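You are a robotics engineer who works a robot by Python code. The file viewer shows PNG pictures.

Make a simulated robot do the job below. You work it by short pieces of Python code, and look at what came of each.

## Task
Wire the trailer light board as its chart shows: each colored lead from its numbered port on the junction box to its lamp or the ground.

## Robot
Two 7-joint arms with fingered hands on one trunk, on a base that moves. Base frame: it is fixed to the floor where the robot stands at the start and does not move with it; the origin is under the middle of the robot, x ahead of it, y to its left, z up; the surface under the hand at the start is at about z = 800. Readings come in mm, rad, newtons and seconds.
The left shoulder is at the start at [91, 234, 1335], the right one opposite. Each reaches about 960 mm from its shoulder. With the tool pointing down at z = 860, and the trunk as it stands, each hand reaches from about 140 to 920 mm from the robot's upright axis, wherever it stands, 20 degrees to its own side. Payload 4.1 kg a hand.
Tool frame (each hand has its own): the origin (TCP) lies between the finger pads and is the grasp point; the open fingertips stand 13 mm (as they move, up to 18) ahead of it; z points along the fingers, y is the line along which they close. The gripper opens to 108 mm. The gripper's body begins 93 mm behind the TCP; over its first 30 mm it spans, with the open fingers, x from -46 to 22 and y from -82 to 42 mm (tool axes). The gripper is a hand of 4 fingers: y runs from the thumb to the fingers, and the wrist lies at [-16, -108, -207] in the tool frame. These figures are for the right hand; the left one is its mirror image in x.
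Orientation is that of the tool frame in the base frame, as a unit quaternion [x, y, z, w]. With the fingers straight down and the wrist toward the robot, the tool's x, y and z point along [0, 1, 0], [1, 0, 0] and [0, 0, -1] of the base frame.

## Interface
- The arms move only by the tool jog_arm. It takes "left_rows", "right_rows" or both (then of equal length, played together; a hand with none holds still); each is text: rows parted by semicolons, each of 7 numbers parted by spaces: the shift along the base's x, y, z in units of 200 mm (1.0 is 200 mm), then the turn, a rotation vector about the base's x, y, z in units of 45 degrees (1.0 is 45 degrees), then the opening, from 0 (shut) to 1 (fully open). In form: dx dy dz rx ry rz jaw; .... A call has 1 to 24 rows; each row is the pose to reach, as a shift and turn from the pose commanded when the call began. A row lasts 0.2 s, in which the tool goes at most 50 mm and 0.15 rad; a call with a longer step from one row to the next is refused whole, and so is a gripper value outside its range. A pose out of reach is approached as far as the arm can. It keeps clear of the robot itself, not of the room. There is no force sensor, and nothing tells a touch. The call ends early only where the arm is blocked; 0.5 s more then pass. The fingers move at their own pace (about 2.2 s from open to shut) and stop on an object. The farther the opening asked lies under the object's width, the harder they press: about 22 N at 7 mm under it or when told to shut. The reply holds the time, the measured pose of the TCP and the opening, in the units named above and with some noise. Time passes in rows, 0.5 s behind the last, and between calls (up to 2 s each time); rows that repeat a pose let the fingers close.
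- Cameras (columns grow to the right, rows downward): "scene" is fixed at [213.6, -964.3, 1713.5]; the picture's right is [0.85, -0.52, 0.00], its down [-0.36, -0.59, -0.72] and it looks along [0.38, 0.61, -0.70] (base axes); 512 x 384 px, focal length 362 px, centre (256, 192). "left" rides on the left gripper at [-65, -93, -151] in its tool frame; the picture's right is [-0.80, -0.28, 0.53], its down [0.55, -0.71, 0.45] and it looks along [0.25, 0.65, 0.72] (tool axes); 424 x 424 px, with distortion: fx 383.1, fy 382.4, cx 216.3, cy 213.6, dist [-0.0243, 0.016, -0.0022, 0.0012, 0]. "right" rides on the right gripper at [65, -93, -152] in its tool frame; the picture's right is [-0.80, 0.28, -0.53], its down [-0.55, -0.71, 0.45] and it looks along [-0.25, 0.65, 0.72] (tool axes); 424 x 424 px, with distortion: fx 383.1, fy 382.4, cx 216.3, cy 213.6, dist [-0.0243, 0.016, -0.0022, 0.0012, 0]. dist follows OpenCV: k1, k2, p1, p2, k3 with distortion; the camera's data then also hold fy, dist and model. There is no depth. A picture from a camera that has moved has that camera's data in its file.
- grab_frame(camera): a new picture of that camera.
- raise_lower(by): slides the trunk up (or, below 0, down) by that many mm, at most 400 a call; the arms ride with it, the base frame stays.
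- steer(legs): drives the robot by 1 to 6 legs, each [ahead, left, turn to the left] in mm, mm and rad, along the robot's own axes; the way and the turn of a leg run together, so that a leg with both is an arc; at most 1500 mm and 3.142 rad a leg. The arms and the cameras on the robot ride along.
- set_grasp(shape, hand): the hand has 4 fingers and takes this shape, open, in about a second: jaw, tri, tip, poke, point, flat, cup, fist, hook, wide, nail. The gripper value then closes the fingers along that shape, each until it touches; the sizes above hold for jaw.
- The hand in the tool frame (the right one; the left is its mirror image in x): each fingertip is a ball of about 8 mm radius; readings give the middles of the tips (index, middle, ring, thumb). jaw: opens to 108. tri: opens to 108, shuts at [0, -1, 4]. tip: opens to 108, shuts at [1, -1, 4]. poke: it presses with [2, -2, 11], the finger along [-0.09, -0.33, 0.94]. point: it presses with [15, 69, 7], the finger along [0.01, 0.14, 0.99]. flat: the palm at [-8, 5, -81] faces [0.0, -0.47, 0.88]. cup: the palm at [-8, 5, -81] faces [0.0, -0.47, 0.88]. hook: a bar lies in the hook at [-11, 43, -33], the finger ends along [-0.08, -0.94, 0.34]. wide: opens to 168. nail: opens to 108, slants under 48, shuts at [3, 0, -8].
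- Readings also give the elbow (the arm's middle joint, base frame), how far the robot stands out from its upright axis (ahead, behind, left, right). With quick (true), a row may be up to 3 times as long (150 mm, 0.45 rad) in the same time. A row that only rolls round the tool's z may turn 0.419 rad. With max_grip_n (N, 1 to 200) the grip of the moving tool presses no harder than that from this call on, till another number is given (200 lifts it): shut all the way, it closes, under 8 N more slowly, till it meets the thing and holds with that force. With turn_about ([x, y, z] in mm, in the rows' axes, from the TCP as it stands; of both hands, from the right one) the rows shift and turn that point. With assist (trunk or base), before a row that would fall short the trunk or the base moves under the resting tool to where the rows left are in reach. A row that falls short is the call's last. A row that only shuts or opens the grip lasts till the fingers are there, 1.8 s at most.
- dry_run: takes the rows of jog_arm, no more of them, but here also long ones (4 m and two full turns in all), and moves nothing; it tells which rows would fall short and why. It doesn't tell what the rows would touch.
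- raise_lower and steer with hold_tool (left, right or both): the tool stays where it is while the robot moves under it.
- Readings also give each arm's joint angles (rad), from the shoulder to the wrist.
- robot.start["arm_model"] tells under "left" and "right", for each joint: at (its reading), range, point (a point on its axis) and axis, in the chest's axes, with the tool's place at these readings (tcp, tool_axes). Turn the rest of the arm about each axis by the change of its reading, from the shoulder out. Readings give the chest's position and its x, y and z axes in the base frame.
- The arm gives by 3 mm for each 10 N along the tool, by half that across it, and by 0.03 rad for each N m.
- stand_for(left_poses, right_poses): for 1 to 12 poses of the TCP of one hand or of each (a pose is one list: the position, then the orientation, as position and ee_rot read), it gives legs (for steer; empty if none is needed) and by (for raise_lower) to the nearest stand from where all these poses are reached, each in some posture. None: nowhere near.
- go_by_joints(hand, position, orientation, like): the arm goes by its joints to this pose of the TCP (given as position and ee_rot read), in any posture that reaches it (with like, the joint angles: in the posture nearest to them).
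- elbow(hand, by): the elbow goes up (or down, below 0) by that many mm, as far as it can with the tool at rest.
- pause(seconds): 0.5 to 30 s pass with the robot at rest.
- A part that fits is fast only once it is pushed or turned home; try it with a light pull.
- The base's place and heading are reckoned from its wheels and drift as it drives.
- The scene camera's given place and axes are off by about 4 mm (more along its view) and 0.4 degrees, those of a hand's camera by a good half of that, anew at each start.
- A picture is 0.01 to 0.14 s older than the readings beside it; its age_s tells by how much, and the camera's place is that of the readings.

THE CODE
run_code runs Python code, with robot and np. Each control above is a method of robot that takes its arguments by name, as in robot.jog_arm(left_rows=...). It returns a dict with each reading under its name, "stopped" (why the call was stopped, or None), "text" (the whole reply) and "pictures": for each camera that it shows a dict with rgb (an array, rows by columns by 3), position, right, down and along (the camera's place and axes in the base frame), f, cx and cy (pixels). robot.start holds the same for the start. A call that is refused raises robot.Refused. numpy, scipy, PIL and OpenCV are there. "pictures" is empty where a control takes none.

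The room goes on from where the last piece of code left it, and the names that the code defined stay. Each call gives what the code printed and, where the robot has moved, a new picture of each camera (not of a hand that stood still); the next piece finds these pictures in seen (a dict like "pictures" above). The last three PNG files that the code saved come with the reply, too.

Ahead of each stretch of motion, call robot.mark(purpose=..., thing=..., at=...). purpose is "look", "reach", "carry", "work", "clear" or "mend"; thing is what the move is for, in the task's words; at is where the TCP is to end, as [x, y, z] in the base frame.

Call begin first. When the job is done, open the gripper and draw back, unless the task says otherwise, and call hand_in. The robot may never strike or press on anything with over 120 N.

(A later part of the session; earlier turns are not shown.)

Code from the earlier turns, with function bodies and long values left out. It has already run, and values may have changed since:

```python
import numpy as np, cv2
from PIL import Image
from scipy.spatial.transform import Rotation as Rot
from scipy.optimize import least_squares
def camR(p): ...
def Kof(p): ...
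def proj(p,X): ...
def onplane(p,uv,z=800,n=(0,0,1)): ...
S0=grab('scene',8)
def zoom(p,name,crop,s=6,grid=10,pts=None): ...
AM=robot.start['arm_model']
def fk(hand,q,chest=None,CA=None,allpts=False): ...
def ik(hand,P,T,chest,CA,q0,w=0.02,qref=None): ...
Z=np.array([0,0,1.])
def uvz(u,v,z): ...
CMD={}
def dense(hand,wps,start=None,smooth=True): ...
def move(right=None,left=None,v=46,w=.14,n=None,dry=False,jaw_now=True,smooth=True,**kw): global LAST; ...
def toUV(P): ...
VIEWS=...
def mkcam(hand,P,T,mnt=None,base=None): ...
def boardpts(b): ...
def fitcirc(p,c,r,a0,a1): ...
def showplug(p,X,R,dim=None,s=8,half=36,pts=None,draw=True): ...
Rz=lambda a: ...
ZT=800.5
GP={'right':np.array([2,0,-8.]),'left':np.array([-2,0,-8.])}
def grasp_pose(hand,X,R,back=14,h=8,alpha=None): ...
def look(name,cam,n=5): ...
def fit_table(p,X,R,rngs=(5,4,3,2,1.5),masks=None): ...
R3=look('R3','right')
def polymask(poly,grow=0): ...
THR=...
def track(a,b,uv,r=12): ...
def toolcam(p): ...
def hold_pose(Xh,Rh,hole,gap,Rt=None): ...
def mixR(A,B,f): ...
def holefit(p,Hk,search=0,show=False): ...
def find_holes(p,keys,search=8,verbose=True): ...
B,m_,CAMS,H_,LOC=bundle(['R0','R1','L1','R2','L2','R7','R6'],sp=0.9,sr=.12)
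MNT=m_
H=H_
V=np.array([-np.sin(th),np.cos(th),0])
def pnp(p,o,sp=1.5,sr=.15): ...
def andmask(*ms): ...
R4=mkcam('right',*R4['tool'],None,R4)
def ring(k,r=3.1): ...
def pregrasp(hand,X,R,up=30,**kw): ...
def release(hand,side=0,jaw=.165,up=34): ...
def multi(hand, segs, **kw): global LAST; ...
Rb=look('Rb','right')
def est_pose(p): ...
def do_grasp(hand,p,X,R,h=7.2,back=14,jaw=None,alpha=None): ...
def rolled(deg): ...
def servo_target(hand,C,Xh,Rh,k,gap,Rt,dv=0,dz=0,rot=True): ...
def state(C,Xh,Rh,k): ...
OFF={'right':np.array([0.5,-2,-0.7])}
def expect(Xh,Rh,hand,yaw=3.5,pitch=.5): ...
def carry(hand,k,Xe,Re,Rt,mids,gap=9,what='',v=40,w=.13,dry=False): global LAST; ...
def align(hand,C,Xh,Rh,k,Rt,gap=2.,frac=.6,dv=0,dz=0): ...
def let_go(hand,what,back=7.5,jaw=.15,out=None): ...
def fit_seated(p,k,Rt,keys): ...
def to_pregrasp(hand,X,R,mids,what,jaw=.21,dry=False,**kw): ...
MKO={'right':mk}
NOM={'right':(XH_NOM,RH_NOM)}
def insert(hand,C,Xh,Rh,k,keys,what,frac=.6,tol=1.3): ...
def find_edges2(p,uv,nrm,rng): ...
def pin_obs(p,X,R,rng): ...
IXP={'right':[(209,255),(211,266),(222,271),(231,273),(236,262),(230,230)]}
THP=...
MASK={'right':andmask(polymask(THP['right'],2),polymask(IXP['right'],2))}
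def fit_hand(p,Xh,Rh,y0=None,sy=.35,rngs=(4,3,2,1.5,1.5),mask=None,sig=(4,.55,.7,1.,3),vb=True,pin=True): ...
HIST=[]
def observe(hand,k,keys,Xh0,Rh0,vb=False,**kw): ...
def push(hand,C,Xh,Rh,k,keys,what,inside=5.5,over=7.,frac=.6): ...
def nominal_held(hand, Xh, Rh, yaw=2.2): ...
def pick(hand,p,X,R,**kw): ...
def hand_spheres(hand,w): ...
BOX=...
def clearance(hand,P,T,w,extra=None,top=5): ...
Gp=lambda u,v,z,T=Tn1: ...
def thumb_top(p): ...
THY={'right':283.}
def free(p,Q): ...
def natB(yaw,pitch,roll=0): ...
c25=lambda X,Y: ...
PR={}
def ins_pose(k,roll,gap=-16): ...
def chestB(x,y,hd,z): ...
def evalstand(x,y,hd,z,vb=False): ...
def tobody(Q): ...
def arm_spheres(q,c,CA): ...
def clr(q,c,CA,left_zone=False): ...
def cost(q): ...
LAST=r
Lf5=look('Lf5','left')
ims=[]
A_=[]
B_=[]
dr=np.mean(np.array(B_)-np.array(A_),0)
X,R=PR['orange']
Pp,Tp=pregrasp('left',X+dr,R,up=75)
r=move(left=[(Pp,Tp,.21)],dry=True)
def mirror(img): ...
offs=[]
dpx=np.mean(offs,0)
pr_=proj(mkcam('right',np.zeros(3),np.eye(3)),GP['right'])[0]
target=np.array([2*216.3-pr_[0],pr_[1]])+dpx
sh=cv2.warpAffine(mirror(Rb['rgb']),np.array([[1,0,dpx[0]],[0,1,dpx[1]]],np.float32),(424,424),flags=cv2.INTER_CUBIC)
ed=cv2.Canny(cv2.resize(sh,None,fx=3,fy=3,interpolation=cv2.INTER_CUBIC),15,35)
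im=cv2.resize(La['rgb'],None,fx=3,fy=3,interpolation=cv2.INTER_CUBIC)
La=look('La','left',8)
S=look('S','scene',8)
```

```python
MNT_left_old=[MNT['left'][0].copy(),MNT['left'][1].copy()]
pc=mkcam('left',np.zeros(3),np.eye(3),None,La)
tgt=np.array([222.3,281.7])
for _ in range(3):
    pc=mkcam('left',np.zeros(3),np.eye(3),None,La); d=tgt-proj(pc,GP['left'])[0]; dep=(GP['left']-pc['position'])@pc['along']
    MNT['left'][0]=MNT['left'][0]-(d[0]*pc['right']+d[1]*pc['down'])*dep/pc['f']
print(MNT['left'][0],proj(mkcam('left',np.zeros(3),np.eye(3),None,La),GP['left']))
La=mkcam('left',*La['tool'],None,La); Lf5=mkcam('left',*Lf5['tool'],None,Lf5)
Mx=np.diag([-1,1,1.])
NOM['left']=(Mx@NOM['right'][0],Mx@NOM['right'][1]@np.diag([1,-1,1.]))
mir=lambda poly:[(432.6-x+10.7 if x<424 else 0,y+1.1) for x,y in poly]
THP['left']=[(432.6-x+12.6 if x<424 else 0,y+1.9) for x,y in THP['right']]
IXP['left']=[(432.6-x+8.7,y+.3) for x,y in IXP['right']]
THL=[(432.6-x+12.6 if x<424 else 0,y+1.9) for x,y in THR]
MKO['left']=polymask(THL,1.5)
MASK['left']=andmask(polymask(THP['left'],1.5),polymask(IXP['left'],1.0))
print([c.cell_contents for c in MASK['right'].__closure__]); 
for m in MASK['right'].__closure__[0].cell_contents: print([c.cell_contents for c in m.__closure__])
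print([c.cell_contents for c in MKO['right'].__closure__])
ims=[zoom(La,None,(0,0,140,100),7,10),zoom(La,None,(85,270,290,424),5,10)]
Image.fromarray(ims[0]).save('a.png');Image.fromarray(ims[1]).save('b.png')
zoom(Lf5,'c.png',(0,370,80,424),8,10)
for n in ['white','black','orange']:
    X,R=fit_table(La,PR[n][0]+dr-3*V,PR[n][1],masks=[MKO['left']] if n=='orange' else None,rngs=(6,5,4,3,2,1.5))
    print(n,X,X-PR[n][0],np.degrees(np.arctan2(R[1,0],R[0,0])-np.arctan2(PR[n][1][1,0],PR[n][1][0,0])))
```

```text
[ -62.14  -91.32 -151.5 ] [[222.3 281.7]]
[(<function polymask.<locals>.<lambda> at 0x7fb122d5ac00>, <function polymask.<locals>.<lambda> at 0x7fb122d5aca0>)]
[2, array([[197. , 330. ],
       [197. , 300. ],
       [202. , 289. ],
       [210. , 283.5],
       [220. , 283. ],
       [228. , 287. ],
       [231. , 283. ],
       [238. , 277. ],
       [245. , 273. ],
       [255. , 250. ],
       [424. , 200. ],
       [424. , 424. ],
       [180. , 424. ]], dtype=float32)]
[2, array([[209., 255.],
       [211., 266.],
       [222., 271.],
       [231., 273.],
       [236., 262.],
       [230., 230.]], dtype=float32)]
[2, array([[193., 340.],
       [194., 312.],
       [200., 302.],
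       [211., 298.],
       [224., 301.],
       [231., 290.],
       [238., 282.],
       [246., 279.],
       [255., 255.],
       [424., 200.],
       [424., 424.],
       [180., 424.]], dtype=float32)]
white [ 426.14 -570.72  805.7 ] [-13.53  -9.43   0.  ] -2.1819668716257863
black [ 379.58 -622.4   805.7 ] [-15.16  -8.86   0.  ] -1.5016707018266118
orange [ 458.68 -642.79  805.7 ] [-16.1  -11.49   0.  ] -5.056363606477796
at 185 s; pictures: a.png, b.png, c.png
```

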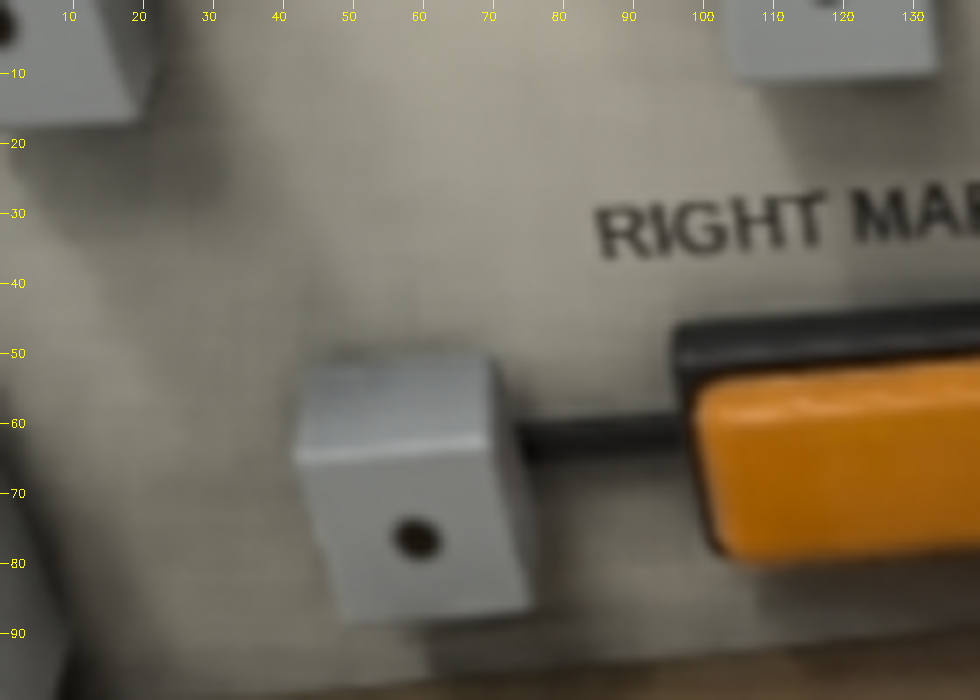

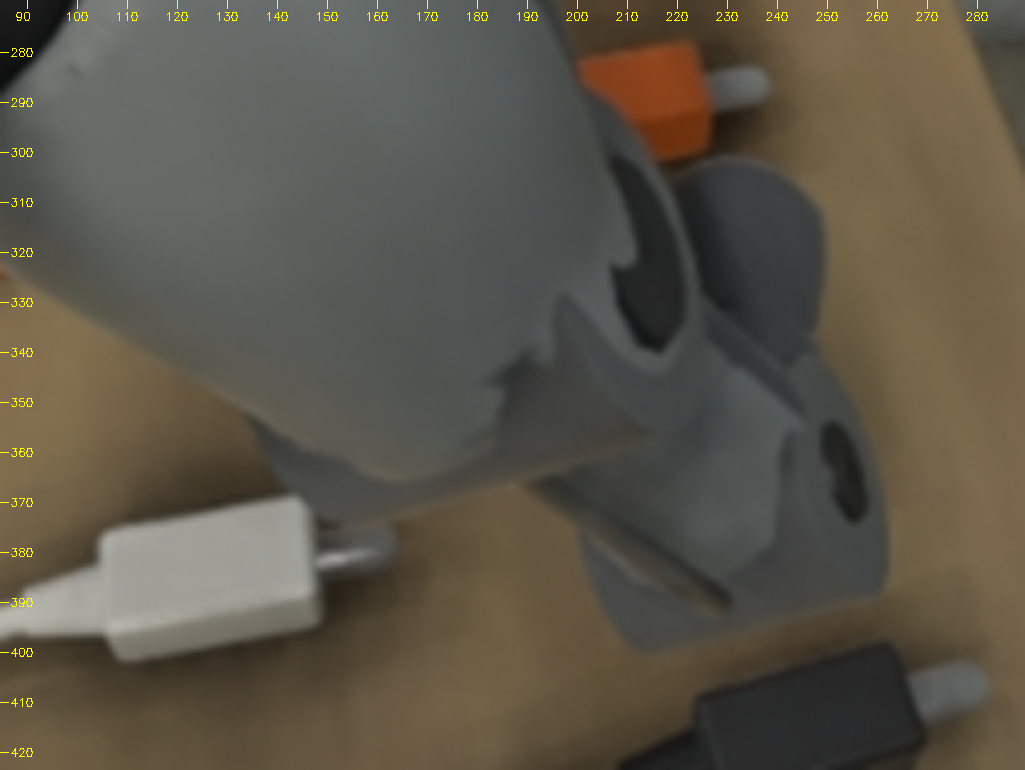

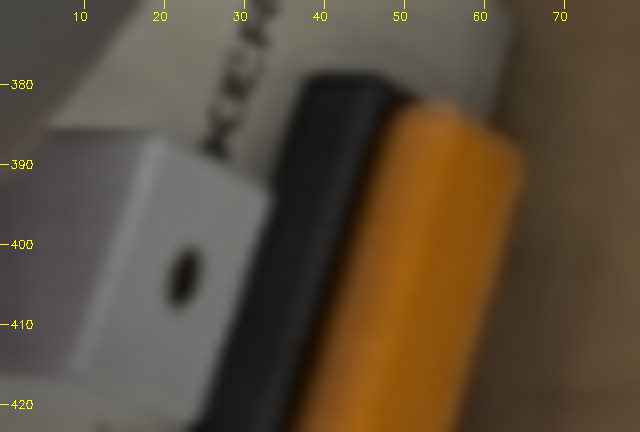

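```python
MKO['left']=polymask(THL,2)
MASK['left']=andmask(polymask(THP['left'],2),polymask(IXP['left'],2))
B_old=B.copy(); H_old={k:v.copy() for k,v in H.items()}; PR_old={k:(v[0].copy(),v[1].copy()) for k,v in PR.items()}
obsH=[(La,'RM',(59.1,76.5),.4),(La,'RTurn',(-1.2,3.3),1),(La,'RTail',(117.3,-2.5),1.5),(Lf5,'RTail',(22.4,404.2),.7)]
obsP={'white':np.array([426.14,-570.72]),'black':np.array([379.58,-622.4]),'orange':np.array([458.68,-642.79])}
c0_=np.array([550,-600,0.])
def warp(x,Q): return c0_+Rz(np.radians(x[2]))@(Q-c0_)+[x[0],x[1],x[3]]
def f(x):
    r=[(proj(p,warp(x,H_old[k]))[0]-np.array(uv))/s for p,k,uv,s in obsH]
    r+=[(warp(x,PR_old[n][0])[:2]-q)/1.2 for n,q in obsP.items()]
    r.append([x[3]/1.])
    return np.concatenate(r)
s=least_squares(f,[-15,-10,-1,0]); print(s.x,f(s.x).round(1),np.sqrt(np.diag(np.linalg.inv(s.jac.T@s.jac))))
xw=s.x
```

```text
[-14.24 -13.63  -1.76  -0.11] [ 1.  -0.3 -0.7 -0.8  0.  -0.9  1.8  1.8  0.4 -0.7  0.5 -0.   0.8  0.2 -0.1] [0.54 0.45 0.14 0.4 ]
at 185 s; pictures: none, as the robot has not moved
```

```python
xw[3]=0
Rw=Rz(np.radians(xw[2]))
O=warp(xw,B_old[:3]); th=B_old[3]+np.radians(xw[2]); B=B_old.copy(); B[:3]=O; B[3]=th
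U=np.array([np.cos(th),np.sin(th),0]); V=np.array([-np.sin(th),np.cos(th),0]); RB=np.c_[U,V,Z]
H,LOC=boardpts(B)
PR={k:(warp(xw,v[0]),Rw@v[1]) for k,v in PR_old.items()}
print(O,np.degrees(th))
def scene(n=8):
    p=look('S','scene',n); q=dict(p); q['position']=warp(xw,np.array(p['position'],float))
    for a in ('right','down','along'): q[a]=Rw@np.array(p[a],float)
    if 'SCOR' in globals():
        q['position']=q['position']+SCOR[:3]; Rr=Rot.from_rotvec(np.radians(SCOR[3:])).as_matrix()
        for a in ('right','down','along'): q[a]=Rr@q[a]
    return q
def topuv(p,name,u0=-430,u1=60,v0=-370,v1=350,z=805,s=1.5,pts=None):
    W=int((v1-v0)*s);Hh=int((u1-u0)*s)
    vv,uu=np.meshgrid(v1-np.arange(W)/s,u1-np.arange(Hh)/s)
    X=O+uu.ravel()[:,None]*U+vv.ravel()[:,None]*V; X[:,2]=z
    c=(X-p['position'])@camR(p).T
    n=c[:,:2]/np.maximum(c[:,2:],1e-3)
    d=np.array(p.get('dist',np.zeros(5)),float); r2=(n**2).sum(1); f=1+d[0]*r2+d[1]*r2**2
    u=n[:,0]*f+2*d[2]*n[:,0]*n[:,1]+d[3]*(r2+2*n[:,0]**2); v=n[:,1]*f+d[2]*(r2+2*n[:,1]**2)+2*d[3]*n[:,0]*n[:,1]
    K=Kof(p); Ux=(u*K[0,0]+K[0,2]).reshape(Hh,W).astype(np.float32);Vx=(v*K[1,1]+K[1,2]).reshape(Hh,W).astype(np.float32)
    im=cv2.remap(p['rgb'],Ux,Vx,cv2.INTER_CUBIC); st=50 if (u1-u0)>200 else 10
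    for x in range(int(np.ceil(u0/st))*st,int(u1),st):
        Y=int((u1-x)*s); cv2.line(im,(0,Y),(10,Y),(255,255,0),1); cv2.putText(im,str(x),(12,Y+4),0,.4,(255,255,0),1)
    for y in range(int(np.ceil(v0/st))*st,int(v1),st):
        Xp=int((v1-y)*s); cv2.line(im,(Xp,0),(Xp,10),(255,255,0),1); cv2.putText(im,str(y),(Xp-16,22),0,.4,(255,255,0),1)
    if pts is not None:
        for q in pts:
            q=toUV(q); cv2.drawMarker(im,(int((v1-q[1])*s),int((u1-q[0])*s)),(0,255,255),cv2.MARKER_CROSS,7,1)
    if name: Image.fromarray(im).save(name)
    return im
S=scene()
topuv(S,'a.png',pts=[v[0] for v in PR.values()],s=1.6)
zoom(S,'b.png',(190,170,400,360),5,10,proj(S,[v[0] for v in PR.values()]+list(H.values())))
for k,v in PR.items(): print(k,toUV(v[0]).round(1),np.degrees(np.arctan2(v[1][:,0]@V,v[1][:,0]@U)).round(1))
```

```text
[ 784.32 -407.95  837.54] -16.150607435953376
brown [ -57.8 -266.2  805.7] -108.0
yellow [-106.6 -287.8  805.7] -101.9
blue [-115.9 -274.8  805.7] -78.2
purple [-212.7 -235.2  805.7] -89.2
red [-203.9 -313.   805.7] -100.2
orange [-246.6 -315.7  805.7] -88.8
white [-298.  -256.6  805.7] -91.0
black [-328.6 -318.4  805.7] -88.2
green [-357.2 -218.4  805.7] -41.2
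at 185 s; pictures: a.png, b.png
```

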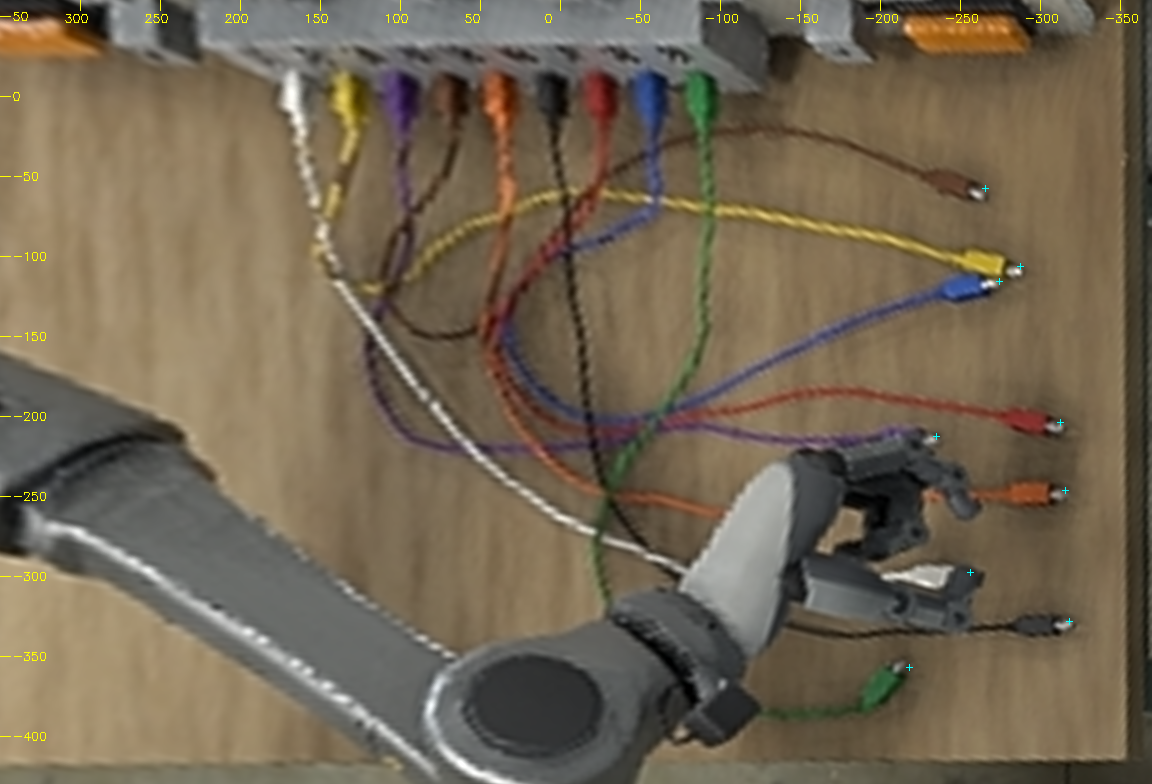

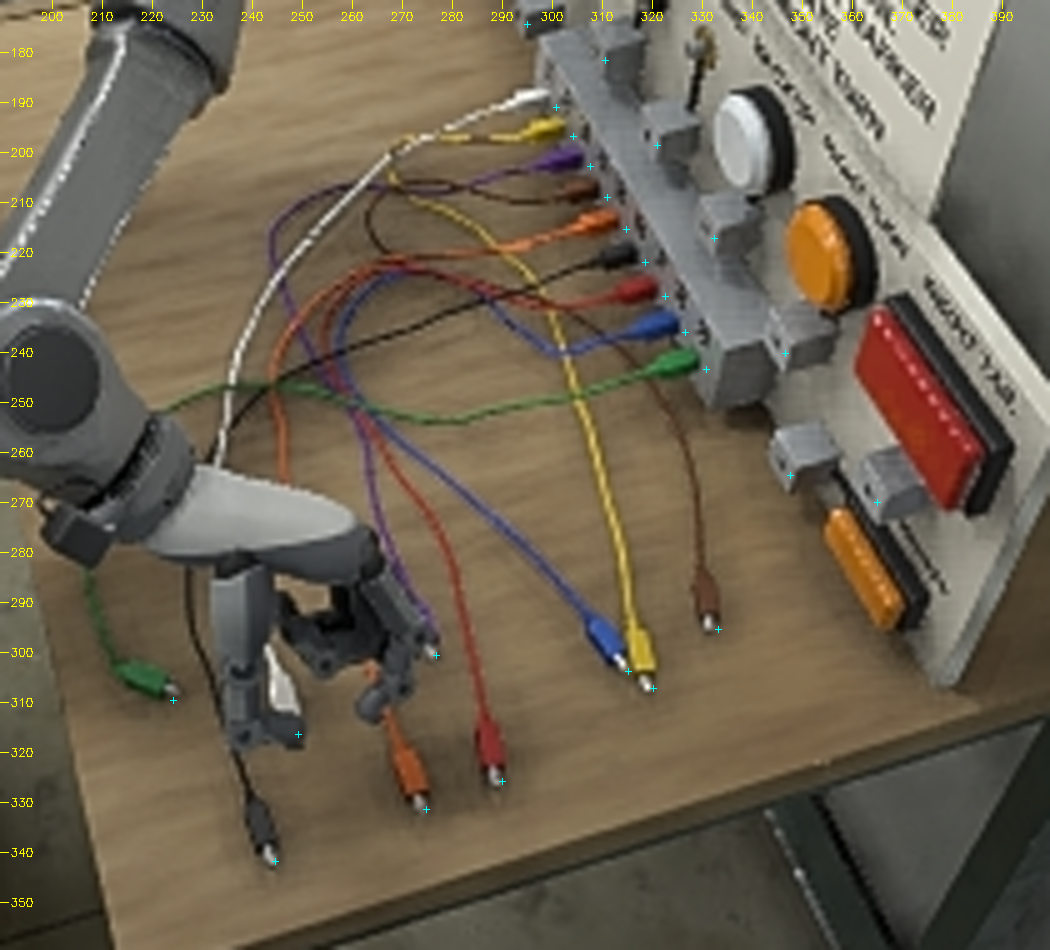

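```python
COL=dict(white=(235,232,225),yellow=(205,175,40),purple=(95,45,140),brown=(115,65,45),orange=(215,100,40),black=(45,45,48),red=(175,35,40),blue=(50,85,175),green=(40,125,55))
PORT=dict(white='1',yellow='2',purple='3',brown='4',orange='5',black='6',red='7',blue='8',green='9')
px=lambda x,y:(190+x/5-.5,170+y/5-.5)
ob=[(PR['brown'][0]-11.2*PR['brown'][1][:,0],px(706,601)),(PR['yellow'][0]-11.2*PR['yellow'][1][:,0],px(639,659)),(PR['blue'][0]-11.2*PR['blue'][1][:,0],px(604,636)),
    (PR['red'][0]-11.2*PR['red'][1][:,0],px(490,748)),(PR['orange'][0]-11.2*PR['orange'][1][:,0],px(410,773)),(PR['black'][0]-11.2*PR['black'][1][:,0],px(261,829)),(PR['green'][0]-11.2*PR['green'][1][:,0],px(146,681)),
    (H['9']-11.5*U,px(680,361)),(H['8']-11.5*U,px(659,324)),(H['7']-11.5*U,px(639,289)),(H['5']-11.5*U,px(601,222)),(H['3']-11.5*U,px(566,159)),(H['2']-11.5*U,px(549,127)),(H['1']-11.5*U,px(533,98))]
def cam_(x):
    q=dict(S); q['position']=S['position']+x[:3]; Rr=Rot.from_rotvec(np.radians(x[3:])).as_matrix()
    for a in ('right','down','along'): q[a]=Rr@S[a]
    return q
f=lambda x:np.r_[((proj(cam_(x),[o[0] for o in ob])-np.array([o[1] for o in ob]))/.35).ravel(),x[:3]/5,x[3:]/.4]
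s=least_squares(f,np.zeros(6),loss='soft_l1'); print(s.x,(f(s.x)[:28]*.35).round(1)); SCOR=s.x
OFF['left']=np.array([.7,-1.5,-.8])
for k,ro in dict(LM=0,LTail=0,LTurn=0,PL=0,GND=10,BK=12,RM=15,RTurn=20,RTail=25).items():
    P,T=hold_pose(*NOM['left'],H[k],-9.8,rolled(-ro)); P2,T2=ins_pose(k,ro,-9.8)
    print(k,np.degrees(Rot.from_matrix(T@T2.T).magnitude()).round(1),clearance('left',P,T,12,top=4))
X,R=PR['orange']; Pg,Tg=grasp_pose('left',X,R)
P,T=hold_pose(*NOM['left'],H['LM'],20,RB)
wp=[(Pg,Tg),(uvz(-240,-250,890),mixR(Tg,T,.1)),(uvz(-240,-50,920),mixR(Tg,T,.45)),(uvz(-190,150,900),mixR(Tg,T,.85)),(P-25*U+12*Z,T),(P,T),(P+30*U,T)]
r=move(left=wp,v=60,w=.2,dry=True)
print({k:v for k,v in r.items() if k not in('text','pictures')})
```

```text
[ 1.32 -0.73 -0.47 -0.37  0.09 -0.16] [-0.1 -0.4  0.1 -0.5  0.5  1.3 -0.1  0.   0.   0.7 -0.3 -0.3  0.1 -0.1 -0.   0.2  0.   0.2  0.   0.   0.  -0.2 -0.1 -0.2 -0.   0.2 -0.1  0.1]
LM 0.9 [(6.0, 'index', 'sLM'), (6.5, 'thumb', 'sLM'), (13.6, 'thumb', 'jbox'), (24.5, 'index', 'marker1')]
LTail 0.9 [(6.0, 'index', 'sLTail'), (6.5, 'thumb', 'sLTail'), (23.3, 'thumb', 'tail1'), (25.9, 'index', 'tail1')]
LTurn 0.9 [(6.0, 'index', 'sLTurn'), (6.5, 'thumb', 'sLTurn'), (20.5, 'thumb', 'turn1'), (23.1, 'index', 'turn1')]
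PL 0.9 [(6.0, 'index', 'sPL'), (6.5, 'thumb', 'sPL'), (25.5, 'thumb', 'jbox'), (25.7, 'index', 'jbox')]
GND 0.9 [(6.0, 'index', 'sGND'), (6.5, 'thumb', 'sGND'), (23.4, 'index', 'jbox'), (26.1, 'thumb', 'backup')]
BK 0.9 [(6.0, 'index', 'sBK'), (6.5, 'thumb', 'sBK'), (18.2, 'thumb', 'backup'), (22.9, 'index', 'jbox')]
RM 0.9 [(6.0, 'index', 'sRM'), (6.5, 'thumb', 'sRM'), (12.9, 'index', 'jbox'), (24.9, 'thumb', 'marker-1')]
RTurn 0.9 [(6.0, 'index', 'sRTurn'), (6.5, 'thumb', 'sRTurn'), (16.3, 'thumb', 'turn-1'), (22.2, 'index', 'jbox')]
RTail 0.9 [(6.0, 'index', 'sRTail'), (6.5, 'thumb', 'sRTail'), (17.8, 'thumb', 'tail-1'), (32.7, 'middle', 'sRTail')]
16 rows: every row is in reach
left fingertips at the last pose, as now bent (base frame): [[844.0, -193.0, 843.0], [804.0, -205.0, 872.0], [785.0, -204.0, 869.0], [832.0, -229.0, 843.0]]
{'stopped': None, 'every row is in reach': '', 'left fingertips at the last pose, as now bent (base frame)': [[844.0, -193.0, 843.0], [804.0, -205.0, 872.0], [785.0, -204.0, 869.0], [832.0, -229.0, 843.0]]}
at 185 s; pictures: scene
```

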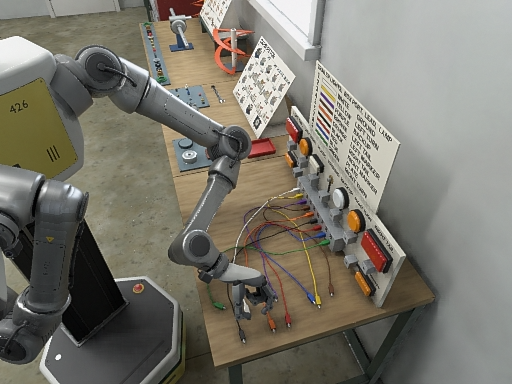

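```python
print({k:v for k,v in LAST.items() if k not in('text','pictures')})
def chest_now(r=None):
    r=r or LAST
    return np.array(r['chest'],float) if 'chest' in r else None
print(AM['left']['range'])
```

```text
{'stopped': None, 'clock': 184.6, 'left_position': [421.7, -619.1, 876.6], 'left_ee_rot': [0.747, 0.592, -0.238, 0.188], 'left_width': 23.5, 'left_shape': 'nail', 'left_fingertips': [[-2.3, 18.3, -8.5], [10.5, -4.4, -52.0], [26.9, -7.7, -59.9], [0.2, -20.6, -9.3]], 'left_joint angles': [0.597, 0.731, -1.29, 1.897, -0.087, -1.501, 2.66], 'left_elbow': [578.7, -229.2, 1084.5], 'right_position': [-51.0, -633.6, 1313.4], 'right_ee_rot': [0.701, 0.154, -0.682, 0.143], 'right_width': 15.0, 'right_shape': 'nail', 'right_fingertips': [[2.3, 16.3, -6.5], [-9.3, -4.4, -51.4], [-27.0, -8.1, -60.0], [0.9, -15.8, -8.6]], 'right_joint angles': [0.634, -0.033, -0.445, 2.253, -1.293, -1.785, -1.161], 'right_elbow': [-18.5, -447.5, 1027.4], "left joints allow a turn about the tool's z of": [3.84, -1.222], 'trunk travel left (down, up)': [-825.0, 115.0], 'robot x, y, heading': [59.7, -85.7, -1.254], 'stands out': [641.0, 289.0, 520.0, 309.0], 'chest position': [63.3, -91.9, 1319.3], 'chest axes': [[0.3116, -0.9502, -0.0034], [0.9502, 0.3116, -0.0008], [0.0019, -0.003, 1.0]]}
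[[-1.15192, 2.96706], [-0.40143, 2.56563], [-2.56563, 2.56563], [0.03491, 2.51327], [-2.86234, 2.86234], [-2.00713, 2.00713], [-3.00197, 3.00197]]
at 185 s; pictures: none, as the robot has not moved
```

```python
def chest_now(): return np.array(LAST['chest position'],float),np.array(LAST['chest axes'],float)
def simpath(hand,wps,q=None,n=14,vb=True,start=None):
    c,CA=chest_now(); q=np.array(LAST[hand+'_joint angles'] if q is None else q,float)
    Pd,Rd,_=dense(hand,wps,start=start)
    for j,i in enumerate(np.linspace(0,399,3*n+1).astype(int)):
        q,e,er,m=ik(hand,Pd[i],Rd[i].as_matrix(),c,CA,q,w=.3,qref=q.copy())
        if vb and j%3==0:
            P,T,pts,_=fk(hand,q,c,CA,True); print(toUV(P).round(),'q',q.round(2),'m %.2f e %.1f'%(m,e),'elbow',toUV(pts[3]).round(),'wrist',toUV(pts[5]).round())
    return q
q=simpath('left',wp)
```

```text
[-289. -305.  876.] q [ 0.61  0.72 -1.29  1.88 -0.08 -1.5   2.65] m 0.35 e 0.0 elbow [-245.  116. 1081.] wrist [-403. -179. 1036.]
[-257. -307.  810.] q [ 0.58  0.71 -1.33  1.66 -0.13 -1.28  2.7 ] m 0.30 e 0.0 elbow [-253.  121. 1070.] wrist [-369. -179.  970.]
[-241. -296.  817.] q [ 0.57  0.74 -1.31  1.69 -0.12 -1.3   2.71] m 0.29 e 0.0 elbow [-246.  131. 1076.] wrist [-358. -172.  978.]
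[-240. -262.  880.] q [ 0.55  0.83 -1.25  1.93 -0.06 -1.51  2.7 ] m 0.30 e 0.0 elbow [-229.  156. 1095.] wrist [-367. -147. 1041.]
[-239. -217.  901.] q [ 0.5   0.86 -1.21  2.06 -0.06 -1.68  2.76] m 0.24 e 0.0 elbow [-230.  179. 1093.] wrist [-381. -121. 1061.]
[-241. -159.  912.] q [ 0.41  0.89 -1.17  2.17 -0.08 -1.86  2.85] m 0.15 e 0.0 elbow [-236.  210. 1087.] wrist [-396.  -87. 1072.]
[-242.  -95.  918.] q [ 0.3   0.92 -1.13  2.28 -0.1  -2.    2.95] m 0.01 e 0.0 elbow [-246.  248. 1083.] wrist [-406.  -48. 1078.]
[-239.  -36.  920.] q [-0.06  0.66 -0.71  2.27 -0.41 -2.01  2.59] m 0.00 e 0.0 elbow [-362.  307. 1004.] wrist [-409.  -16. 1080.]
[-233.   30.  917.] q [-0.22  0.57 -0.55  2.29 -0.52 -2.01  2.54] m 0.00 e 0.0 elbow [-420.  343.  991.] wrist [-404.   20. 1077.]
[-222.   94.  911.] q [-0.34  0.55 -0.42  2.3  -0.52 -2.01  2.6 ] m 0.00 e 0.0 elbow [-451.  375.  997.] wrist [-389.   55. 1071.]
[-200.  141.  903.] q [-0.38  0.5  -0.28  2.25 -0.49 -2.01  2.62] m 0.00 e 0.0 elbow [-472.  381.  995.] wrist [-357.   73. 1063.]
[-163.  164.  892.] q [-0.35  0.48 -0.15  2.15 -0.44 -1.98  2.62] m 0.03 e 0.0 elbow [-467.  369.  989.] wrist [-311.   78. 1051.]
[-109.  186.  871.] q [-0.3   0.51 -0.05  1.99 -0.36 -1.91  2.65] m 0.10 e 0.0 elbow [-443.  359.  991.] wrist [-248.   88. 1031.]
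[-55. 204. 848.] q [-0.22  0.54  0.02  1.79 -0.29 -1.83  2.69] m 0.17 e 0.0 elbow [-414.  341.  992.] wrist [-186.   94. 1007.]
[  1. 204. 835.] q [-0.13  0.59  0.03  1.6  -0.24 -1.73  2.69] m 0.27 e 0.0 elbow [-378.  321. 1000.] wrist [-129.   94.  995.]
at 185 s; pictures: none, as the robot has not moved
```

```python
X,R=PR['orange']
p,X,R=to_pregrasp('left',X,R,[],"orange lead's free plug")
im=showplug(p,X,R,None,7,55); im2=zoom(p,None,(160,220,270,330),7,10,list(np.array(THL))+list(proj(p,grasp_pose('left',X,R)[0]+grasp_pose('left',X,R)[1]@GP['left'])))
Image.fromarray(np.hstack([im,im2])).save('a.png')
```

```text
left n 2 err [-1.1  1.9  0.7] rot err [-0.01  0.16  0.33] w 24.3 q [0.536, 0.717, -1.253, 1.752, -0.14, -1.332, 2.634]
plug moved [-1.03  0.48  0.  ] yaw -107.43960588406685 uv [-247.74 -315.55  805.7 ]
at 186 s; pictures: scene, left, a.png
```

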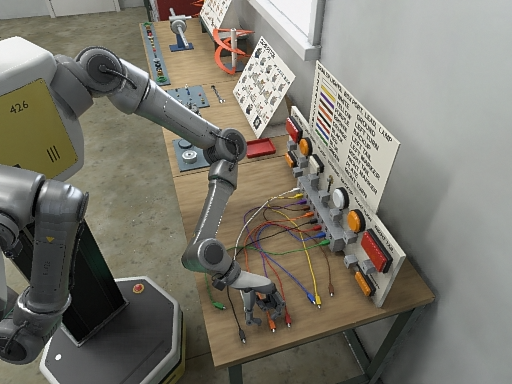

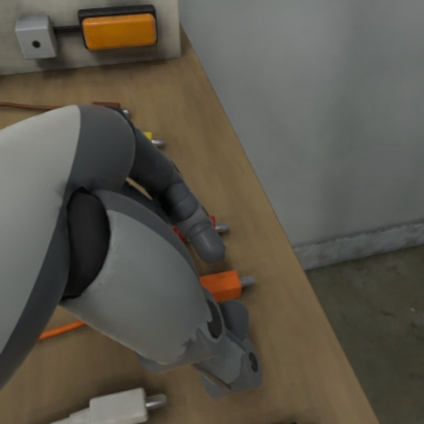

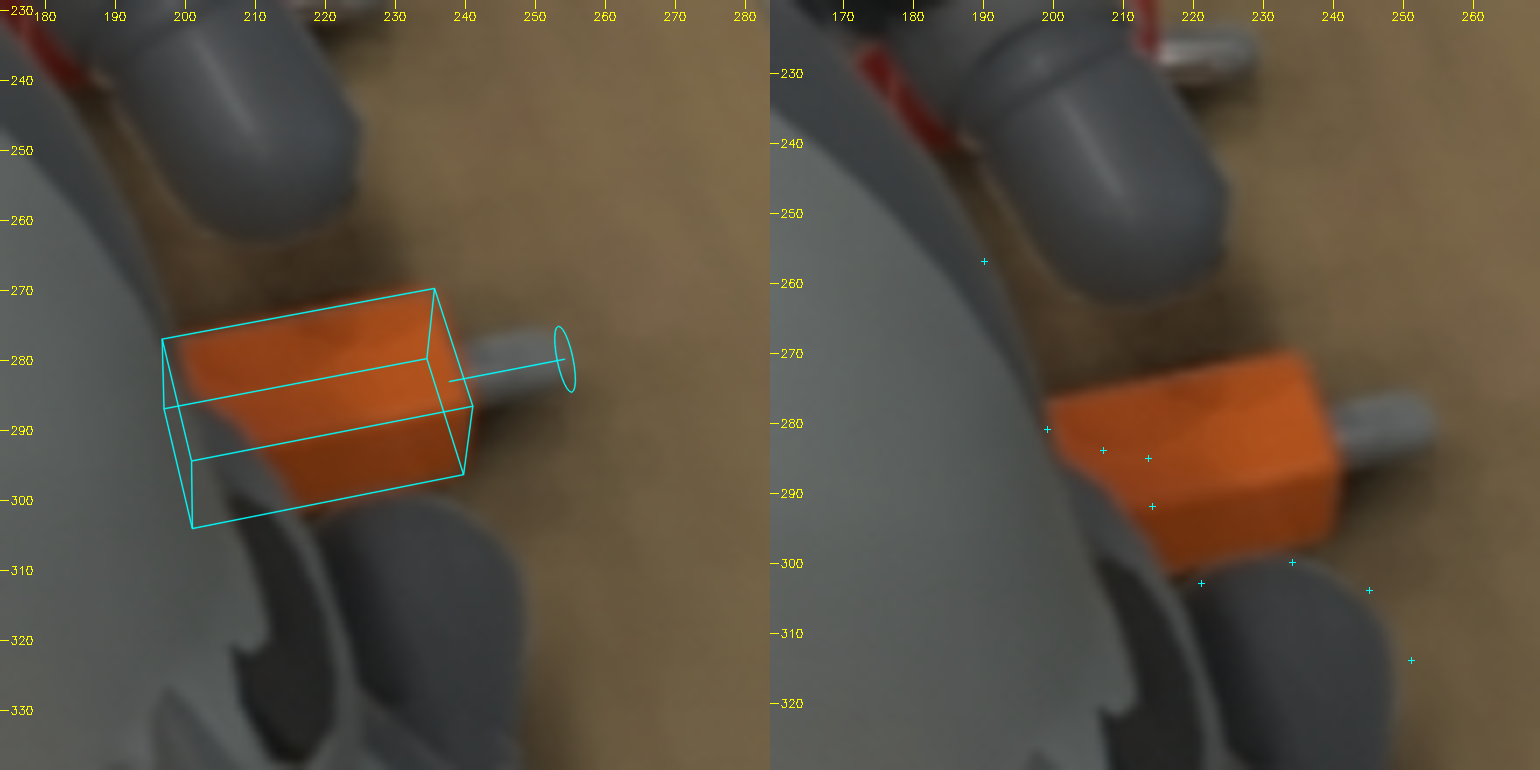

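```python
THL=[(251,340),(251,313),(245,302),(234,297),(219,300),(212,291),(203,285),(198,275),(187,255),(0,200),(0,424),(265,424)]
MKO['left']=polymask(THL,2)
X,R=fit_table(p,X,R,masks=[MKO['left']],rngs=(3,2,1.5)); print(toUV(X),np.degrees(np.arctan2(R[1,0],R[0,0])))
Xh,Rh,ok=pick('left',p,X,R,jaw=.175)
G=VIEWS['g'][0]
zoom(G,'a.png',(170,230,280,330),7,10,THP['left']+IXP['left'])
```

```text
[-247.52 -315.56  805.7 ] -106.71893487714186
offset [ 1.13 -1.87 -0.49]
left n 5 err [-0.1  0.2  1.1] rot err [0.06 0.06 0.15] w 9.4 q [0.52, 0.71, -1.255, 1.637, -0.171, -1.199, 2.639] clock 187.4
[[ -2.9  12.7  -7.4]
 [ -0.8 -13.4  -9.1]]
hand fit: angles to nominal [0.09 0.14 0.83] pinch in plug [-13.58  -0.91   2.71] cost 1.3 pin res 0.09
hold ok True
at 187 s; pictures: scene, left, b.png, a.png
```

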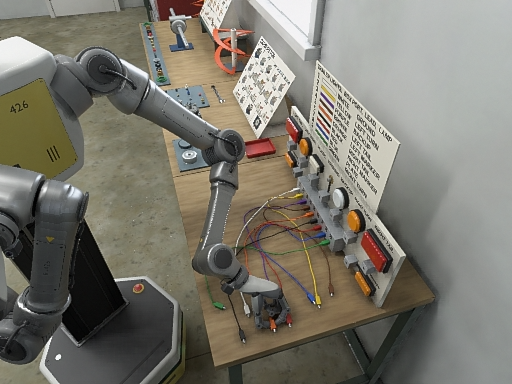

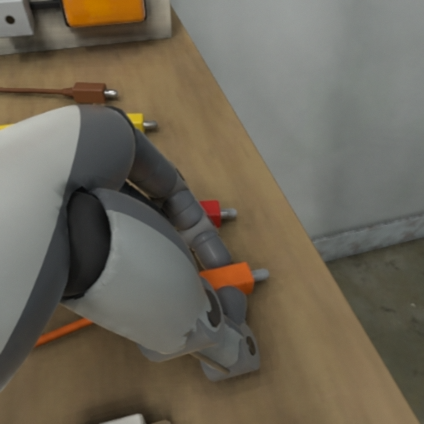

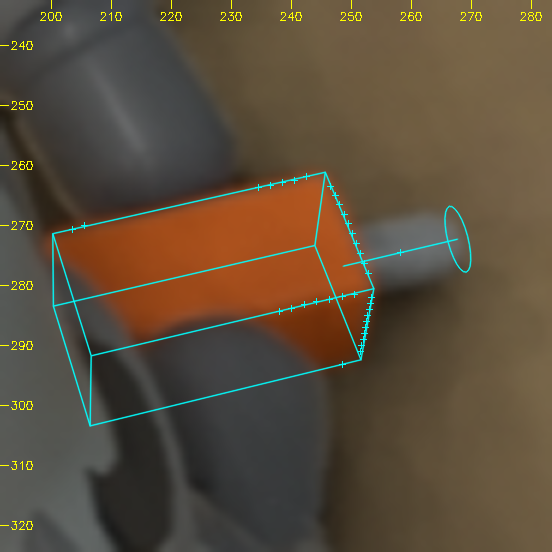

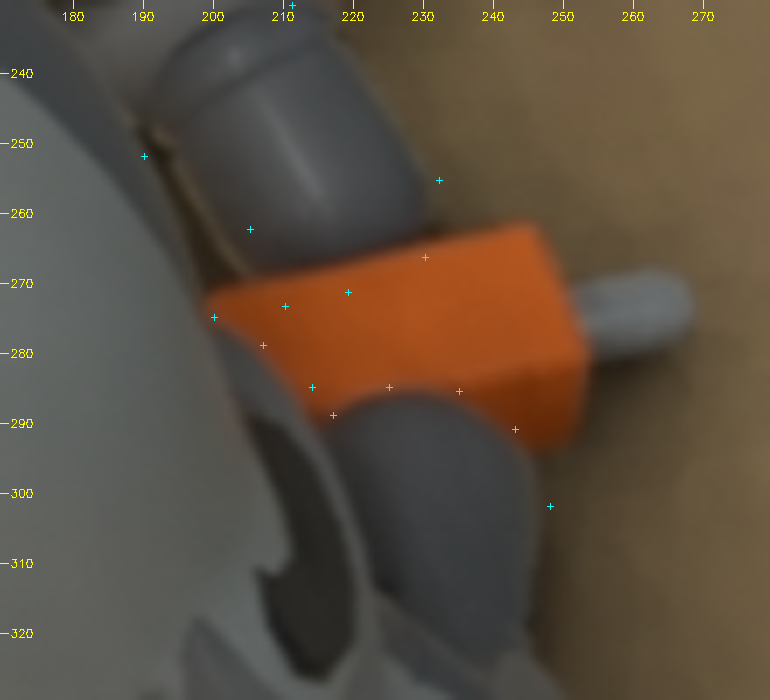

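```python
Xe,Re=nominal_held('left',Xh,Rh,2.7)
mids=[(-240,-245,880,.12),(-243,-50,912,.45),(-185,140,893,.85)]
r=carry('left','LM',Xe,Re,RB,mids,gap=12,what="orange lead to LEFT MARKER",v=44,dry=True)
if 'every row is in reach' in r['text']:
    carry('left','LM',Xe,Re,RB,mids,gap=12,what="orange lead to LEFT MARKER",v=44)
    Lc=look('Lc','left',8); S=scene()
    Image.fromarray(zoom(Lc,None,(0,0,424,424),2,50,proj(Lc,list(H.values())))).save('a.png')
    zoom(S,'b.png',(170,130,400,360),4,10)
```

```text
21 every row is in reach
left fingertips at the last pose, as now bent (base frame): [[823.0, -193.0, 842.0], [785.0, -202.0, 871.0], [765.0, -201.0, 867.0], [814.0, -218.0, 843.0]]
left n 21 err [-2.   1.3  3. ] rot err [0.28 0.01 0.19] w 8.0 q [-0.058, 0.302, 0.319, 1.595, -0.564, -1.663, 2.433] clock 192.1
at 192 s; pictures: scene, left, a.png, b.png
```

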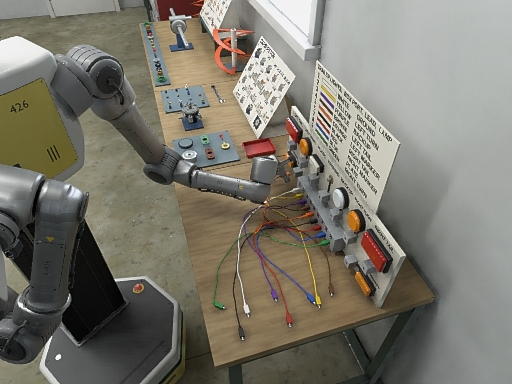

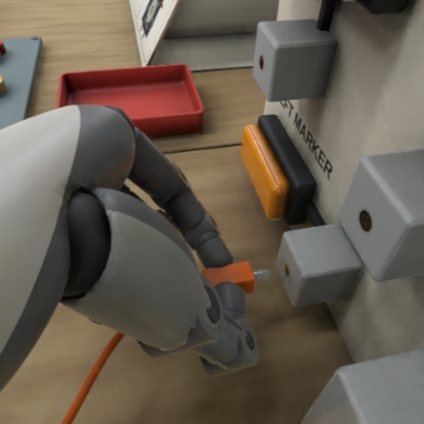

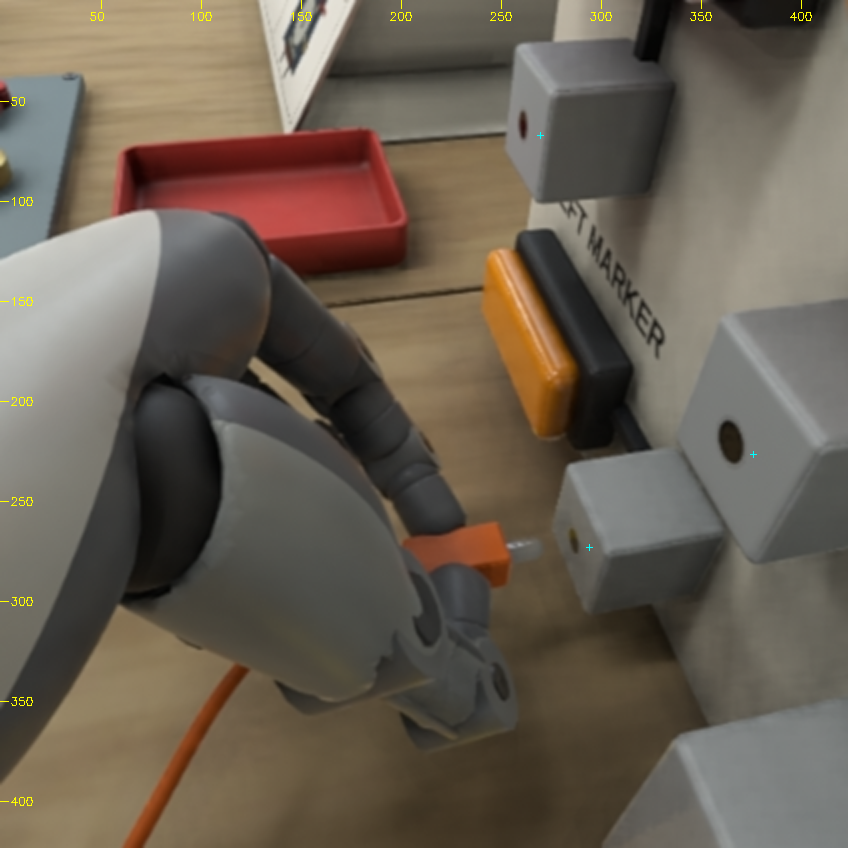

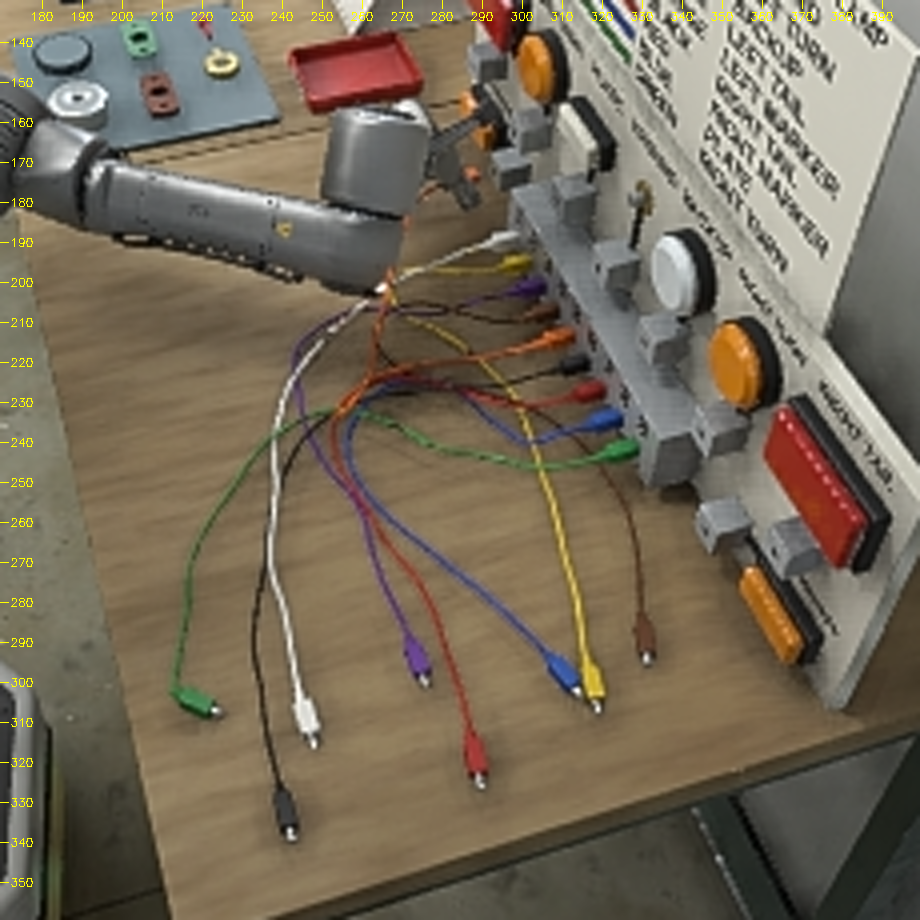

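```python
keys=['LM','LTurn','LTail']
Ls=[look('Lc%d'%i,'left',8) for i in range(2)]
o=find_holes(Ls[0],keys,search=14); C=pnp(Ls[0],o,sp=4,sr=.25)
print('in uvz',RB.T@(C['tool2'][0]-Ls[0]['tool'][0]))
print(Ls[0]['tips'][[0,3]])
THX=np.arange(223,235,1.); THY['left']=285.
print('thumb top',thumb_top(Ls[0]))
Xh,Rh,dim,D=fit_hand(Ls[0],Xe,Re)
X,R,e,a=state(C,Xh,Rh,'LM')
Image.fromarray(np.hstack([showplug(C,X,R,None,7,52,draw=False),showplug(C,X,R,None,7,52,proj(C,ring('LM')))])).save('a.png')
```

```text
LM [286.55 270.37] off [-7.86 -2.88] depth 0.54 ring 0.019 rad 2.71
  LTurn [364.9  220.44] off [-11.31  -6.55] depth 0.83 ring 0.002 rad 3.16
  LTail [261.07  62.22] off [-8.62 -4.93] depth 0.82 ring 0.011 rad 2.74
pnp ['LM', 'LTurn', 'LTail'] [ 3.81 -1.95 -2.5   0.16 -0.15 -0.1 ] max res 0.01 sd [0.1  0.1  0.11]
in uvz [ 4.2  -0.81 -2.5 ]
[[ -3.6  13.2  -8.1]
 [ -1.7 -11.3  -8.9]]
thumb top 281.23090581798056
hand fit: angles to nominal [-2.14  0.53 -3.45] pinch in plug [-14.01  -1.4    1.54] cost 13.1 pin res -0.60
tip (u,v,z) from hole [-8.81 -0.6   0.95] roll,pitch(nose down),yaw [-1.68  0.06 -0.68]
at 192 s; pictures: a.png
```

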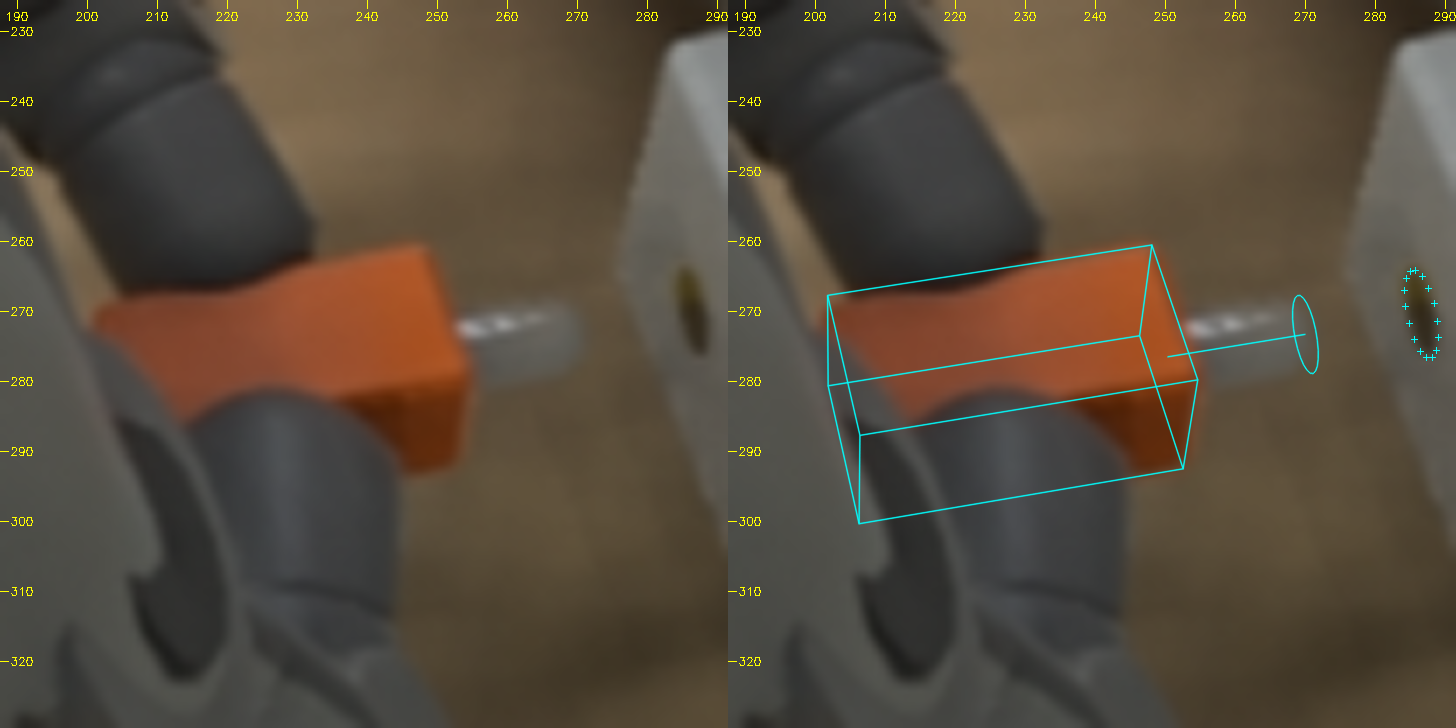

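```python
for i in range(3):
    r=robot.grab_frame(camera='left'); print({k:r[k] for k in r if k in('left_position','left_ee_rot','left_fingertips')},r['pictures']['left']['position'])
print('cmd',CMD['left'][0],'reading',Ls[0]['tool'][0],'est',est_pose(Ls[0])[0],'pnp',C['tool2'][0])
for y0,sy,sz in [(1.4,.35,.55),(1.4,3,3),(2.,.35,.55)]:
    for L_ in Ls:
        Xh_,Rh_,dim,D=fit_hand(L_,Xe,Re,y0=y0,sy=sy,sig=(4,sz,.7,1,3)); state(C,Xh_,Rh_,'LM')
# the same free fit on the right hand's pictures, for comparison
for k,Cc in HIST[-27::3]:
    Xh_,Rh_,dim,D=fit_hand(Cc,*nominal_held('right',*NOM['right'],2.7),y0=.2,sy=3,sig=(4,3,.7,1,3)); print('   ',k,thumb_top(Cc))
```

```text
{} [ 765.9 -289.3  995.5]
{} [ 765.9 -289.3  995.5]
{} [ 765.9 -289.3  995.5]
cmd [ 822.1  -206.85  834.14] reading [ 820.1 -205.6  837.1] est [ 820.25 -205.17  835.77] pnp [ 823.91 -207.55  834.6 ]
hand fit: angles to nominal [-2.07  0.48 -3.55] pinch in plug [-14.16  -1.82   2.13] cost 10.4 pin res -0.64
tip (u,v,z) from hole [-8.66 -0.23  0.37] roll,pitch(nose down),yaw [-1.61  0.02 -0.77]
hand fit: angles to nominal [-2.06  0.48 -3.55] pinch in plug [-14.17  -1.82   2.13] cost 9.9 pin res -0.54
tip (u,v,z) from hole [-8.65 -0.23  0.37] roll,pitch(nose down),yaw [-1.6   0.02 -0.77]
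hand fit: angles to nominal [-1.27  0.71 -5.75] pinch in plug [-14.03  -2.04   1.77] cost 6.9 pin res -0.15
tip (u,v,z) from hole [-8.75 -0.89  0.65] roll,pitch(nose down),yaw [-0.82  0.26 -2.97]
hand fit: angles to nominal [-1.3   0.7  -5.57] pinch in plug [-14.03  -2.     1.77] cost 6.8 pin res -0.14
tip (u,v,z) from hole [-8.74 -0.86  0.66] roll,pitch(nose down),yaw [-0.85  0.25 -2.79]
hand fit: angles to nominal [-1.88  0.85 -6.7 ] pinch in plug [-14.31  -2.73   2.4 ] cost 12.9 pin res -0.03
tip (u,v,z) from hole [-8.42 -0.66 -0.06] roll,pitch(nose down),yaw [-1.44  0.36 -3.92]
hand fit: angles to nominal [-1.95  0.84 -6.43] pinch in plug [-14.32  -2.69   2.4 ] cost 12.9 pin res -0.02
tip (u,v,z) from hole [-8.42 -0.59 -0.06] roll,pitch(nose down),yaw [-1.51  0.35 -3.66]
hand fit: angles to nominal [-0.01  0.43  2.42] pinch in plug [-13.25  -0.48   2.8 ] cost 1.4 pin res -0.10
    7 284.1473828052244
hand fit: angles to nominal [-0.25  0.56  4.51] pinch in plug [-15.32   0.15   4.36] cost 5.1 pin res -0.02
    6 283.9723804893284
hand fit: angles to nominal [0.06 0.29 1.52] pinch in plug [-13.57  -0.95   1.71] cost 1.3 pin res -0.10
    5 283.6948534927342
hand fit: angles to nominal [-0.16  0.23  3.78] pinch in plug [-14.51  -1.29   0.19] cost 5.7 pin res -0.03
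    4 282.055976692171
hand fit: angles to nominal [0.16 0.19 5.66] pinch in plug [-13.32  -1.09   1.43] cost 3.9 pin res 0.22
    3 283.1170749663519
hand fit: angles to nominal [0.13 0.47 3.28] pinch in plug [-13.99  -1.39   1.23] cost 1.4 pin res -0.08
    2 284.31612606207943
hand fit: angles to nominal [-0.16  0.11  0.33] pinch in plug [-13.79  -0.8    0.23] cost 2.2 pin res -0.09
    1 282.0739311871487
at 192 s; pictures: none, as the robot has not moved
```

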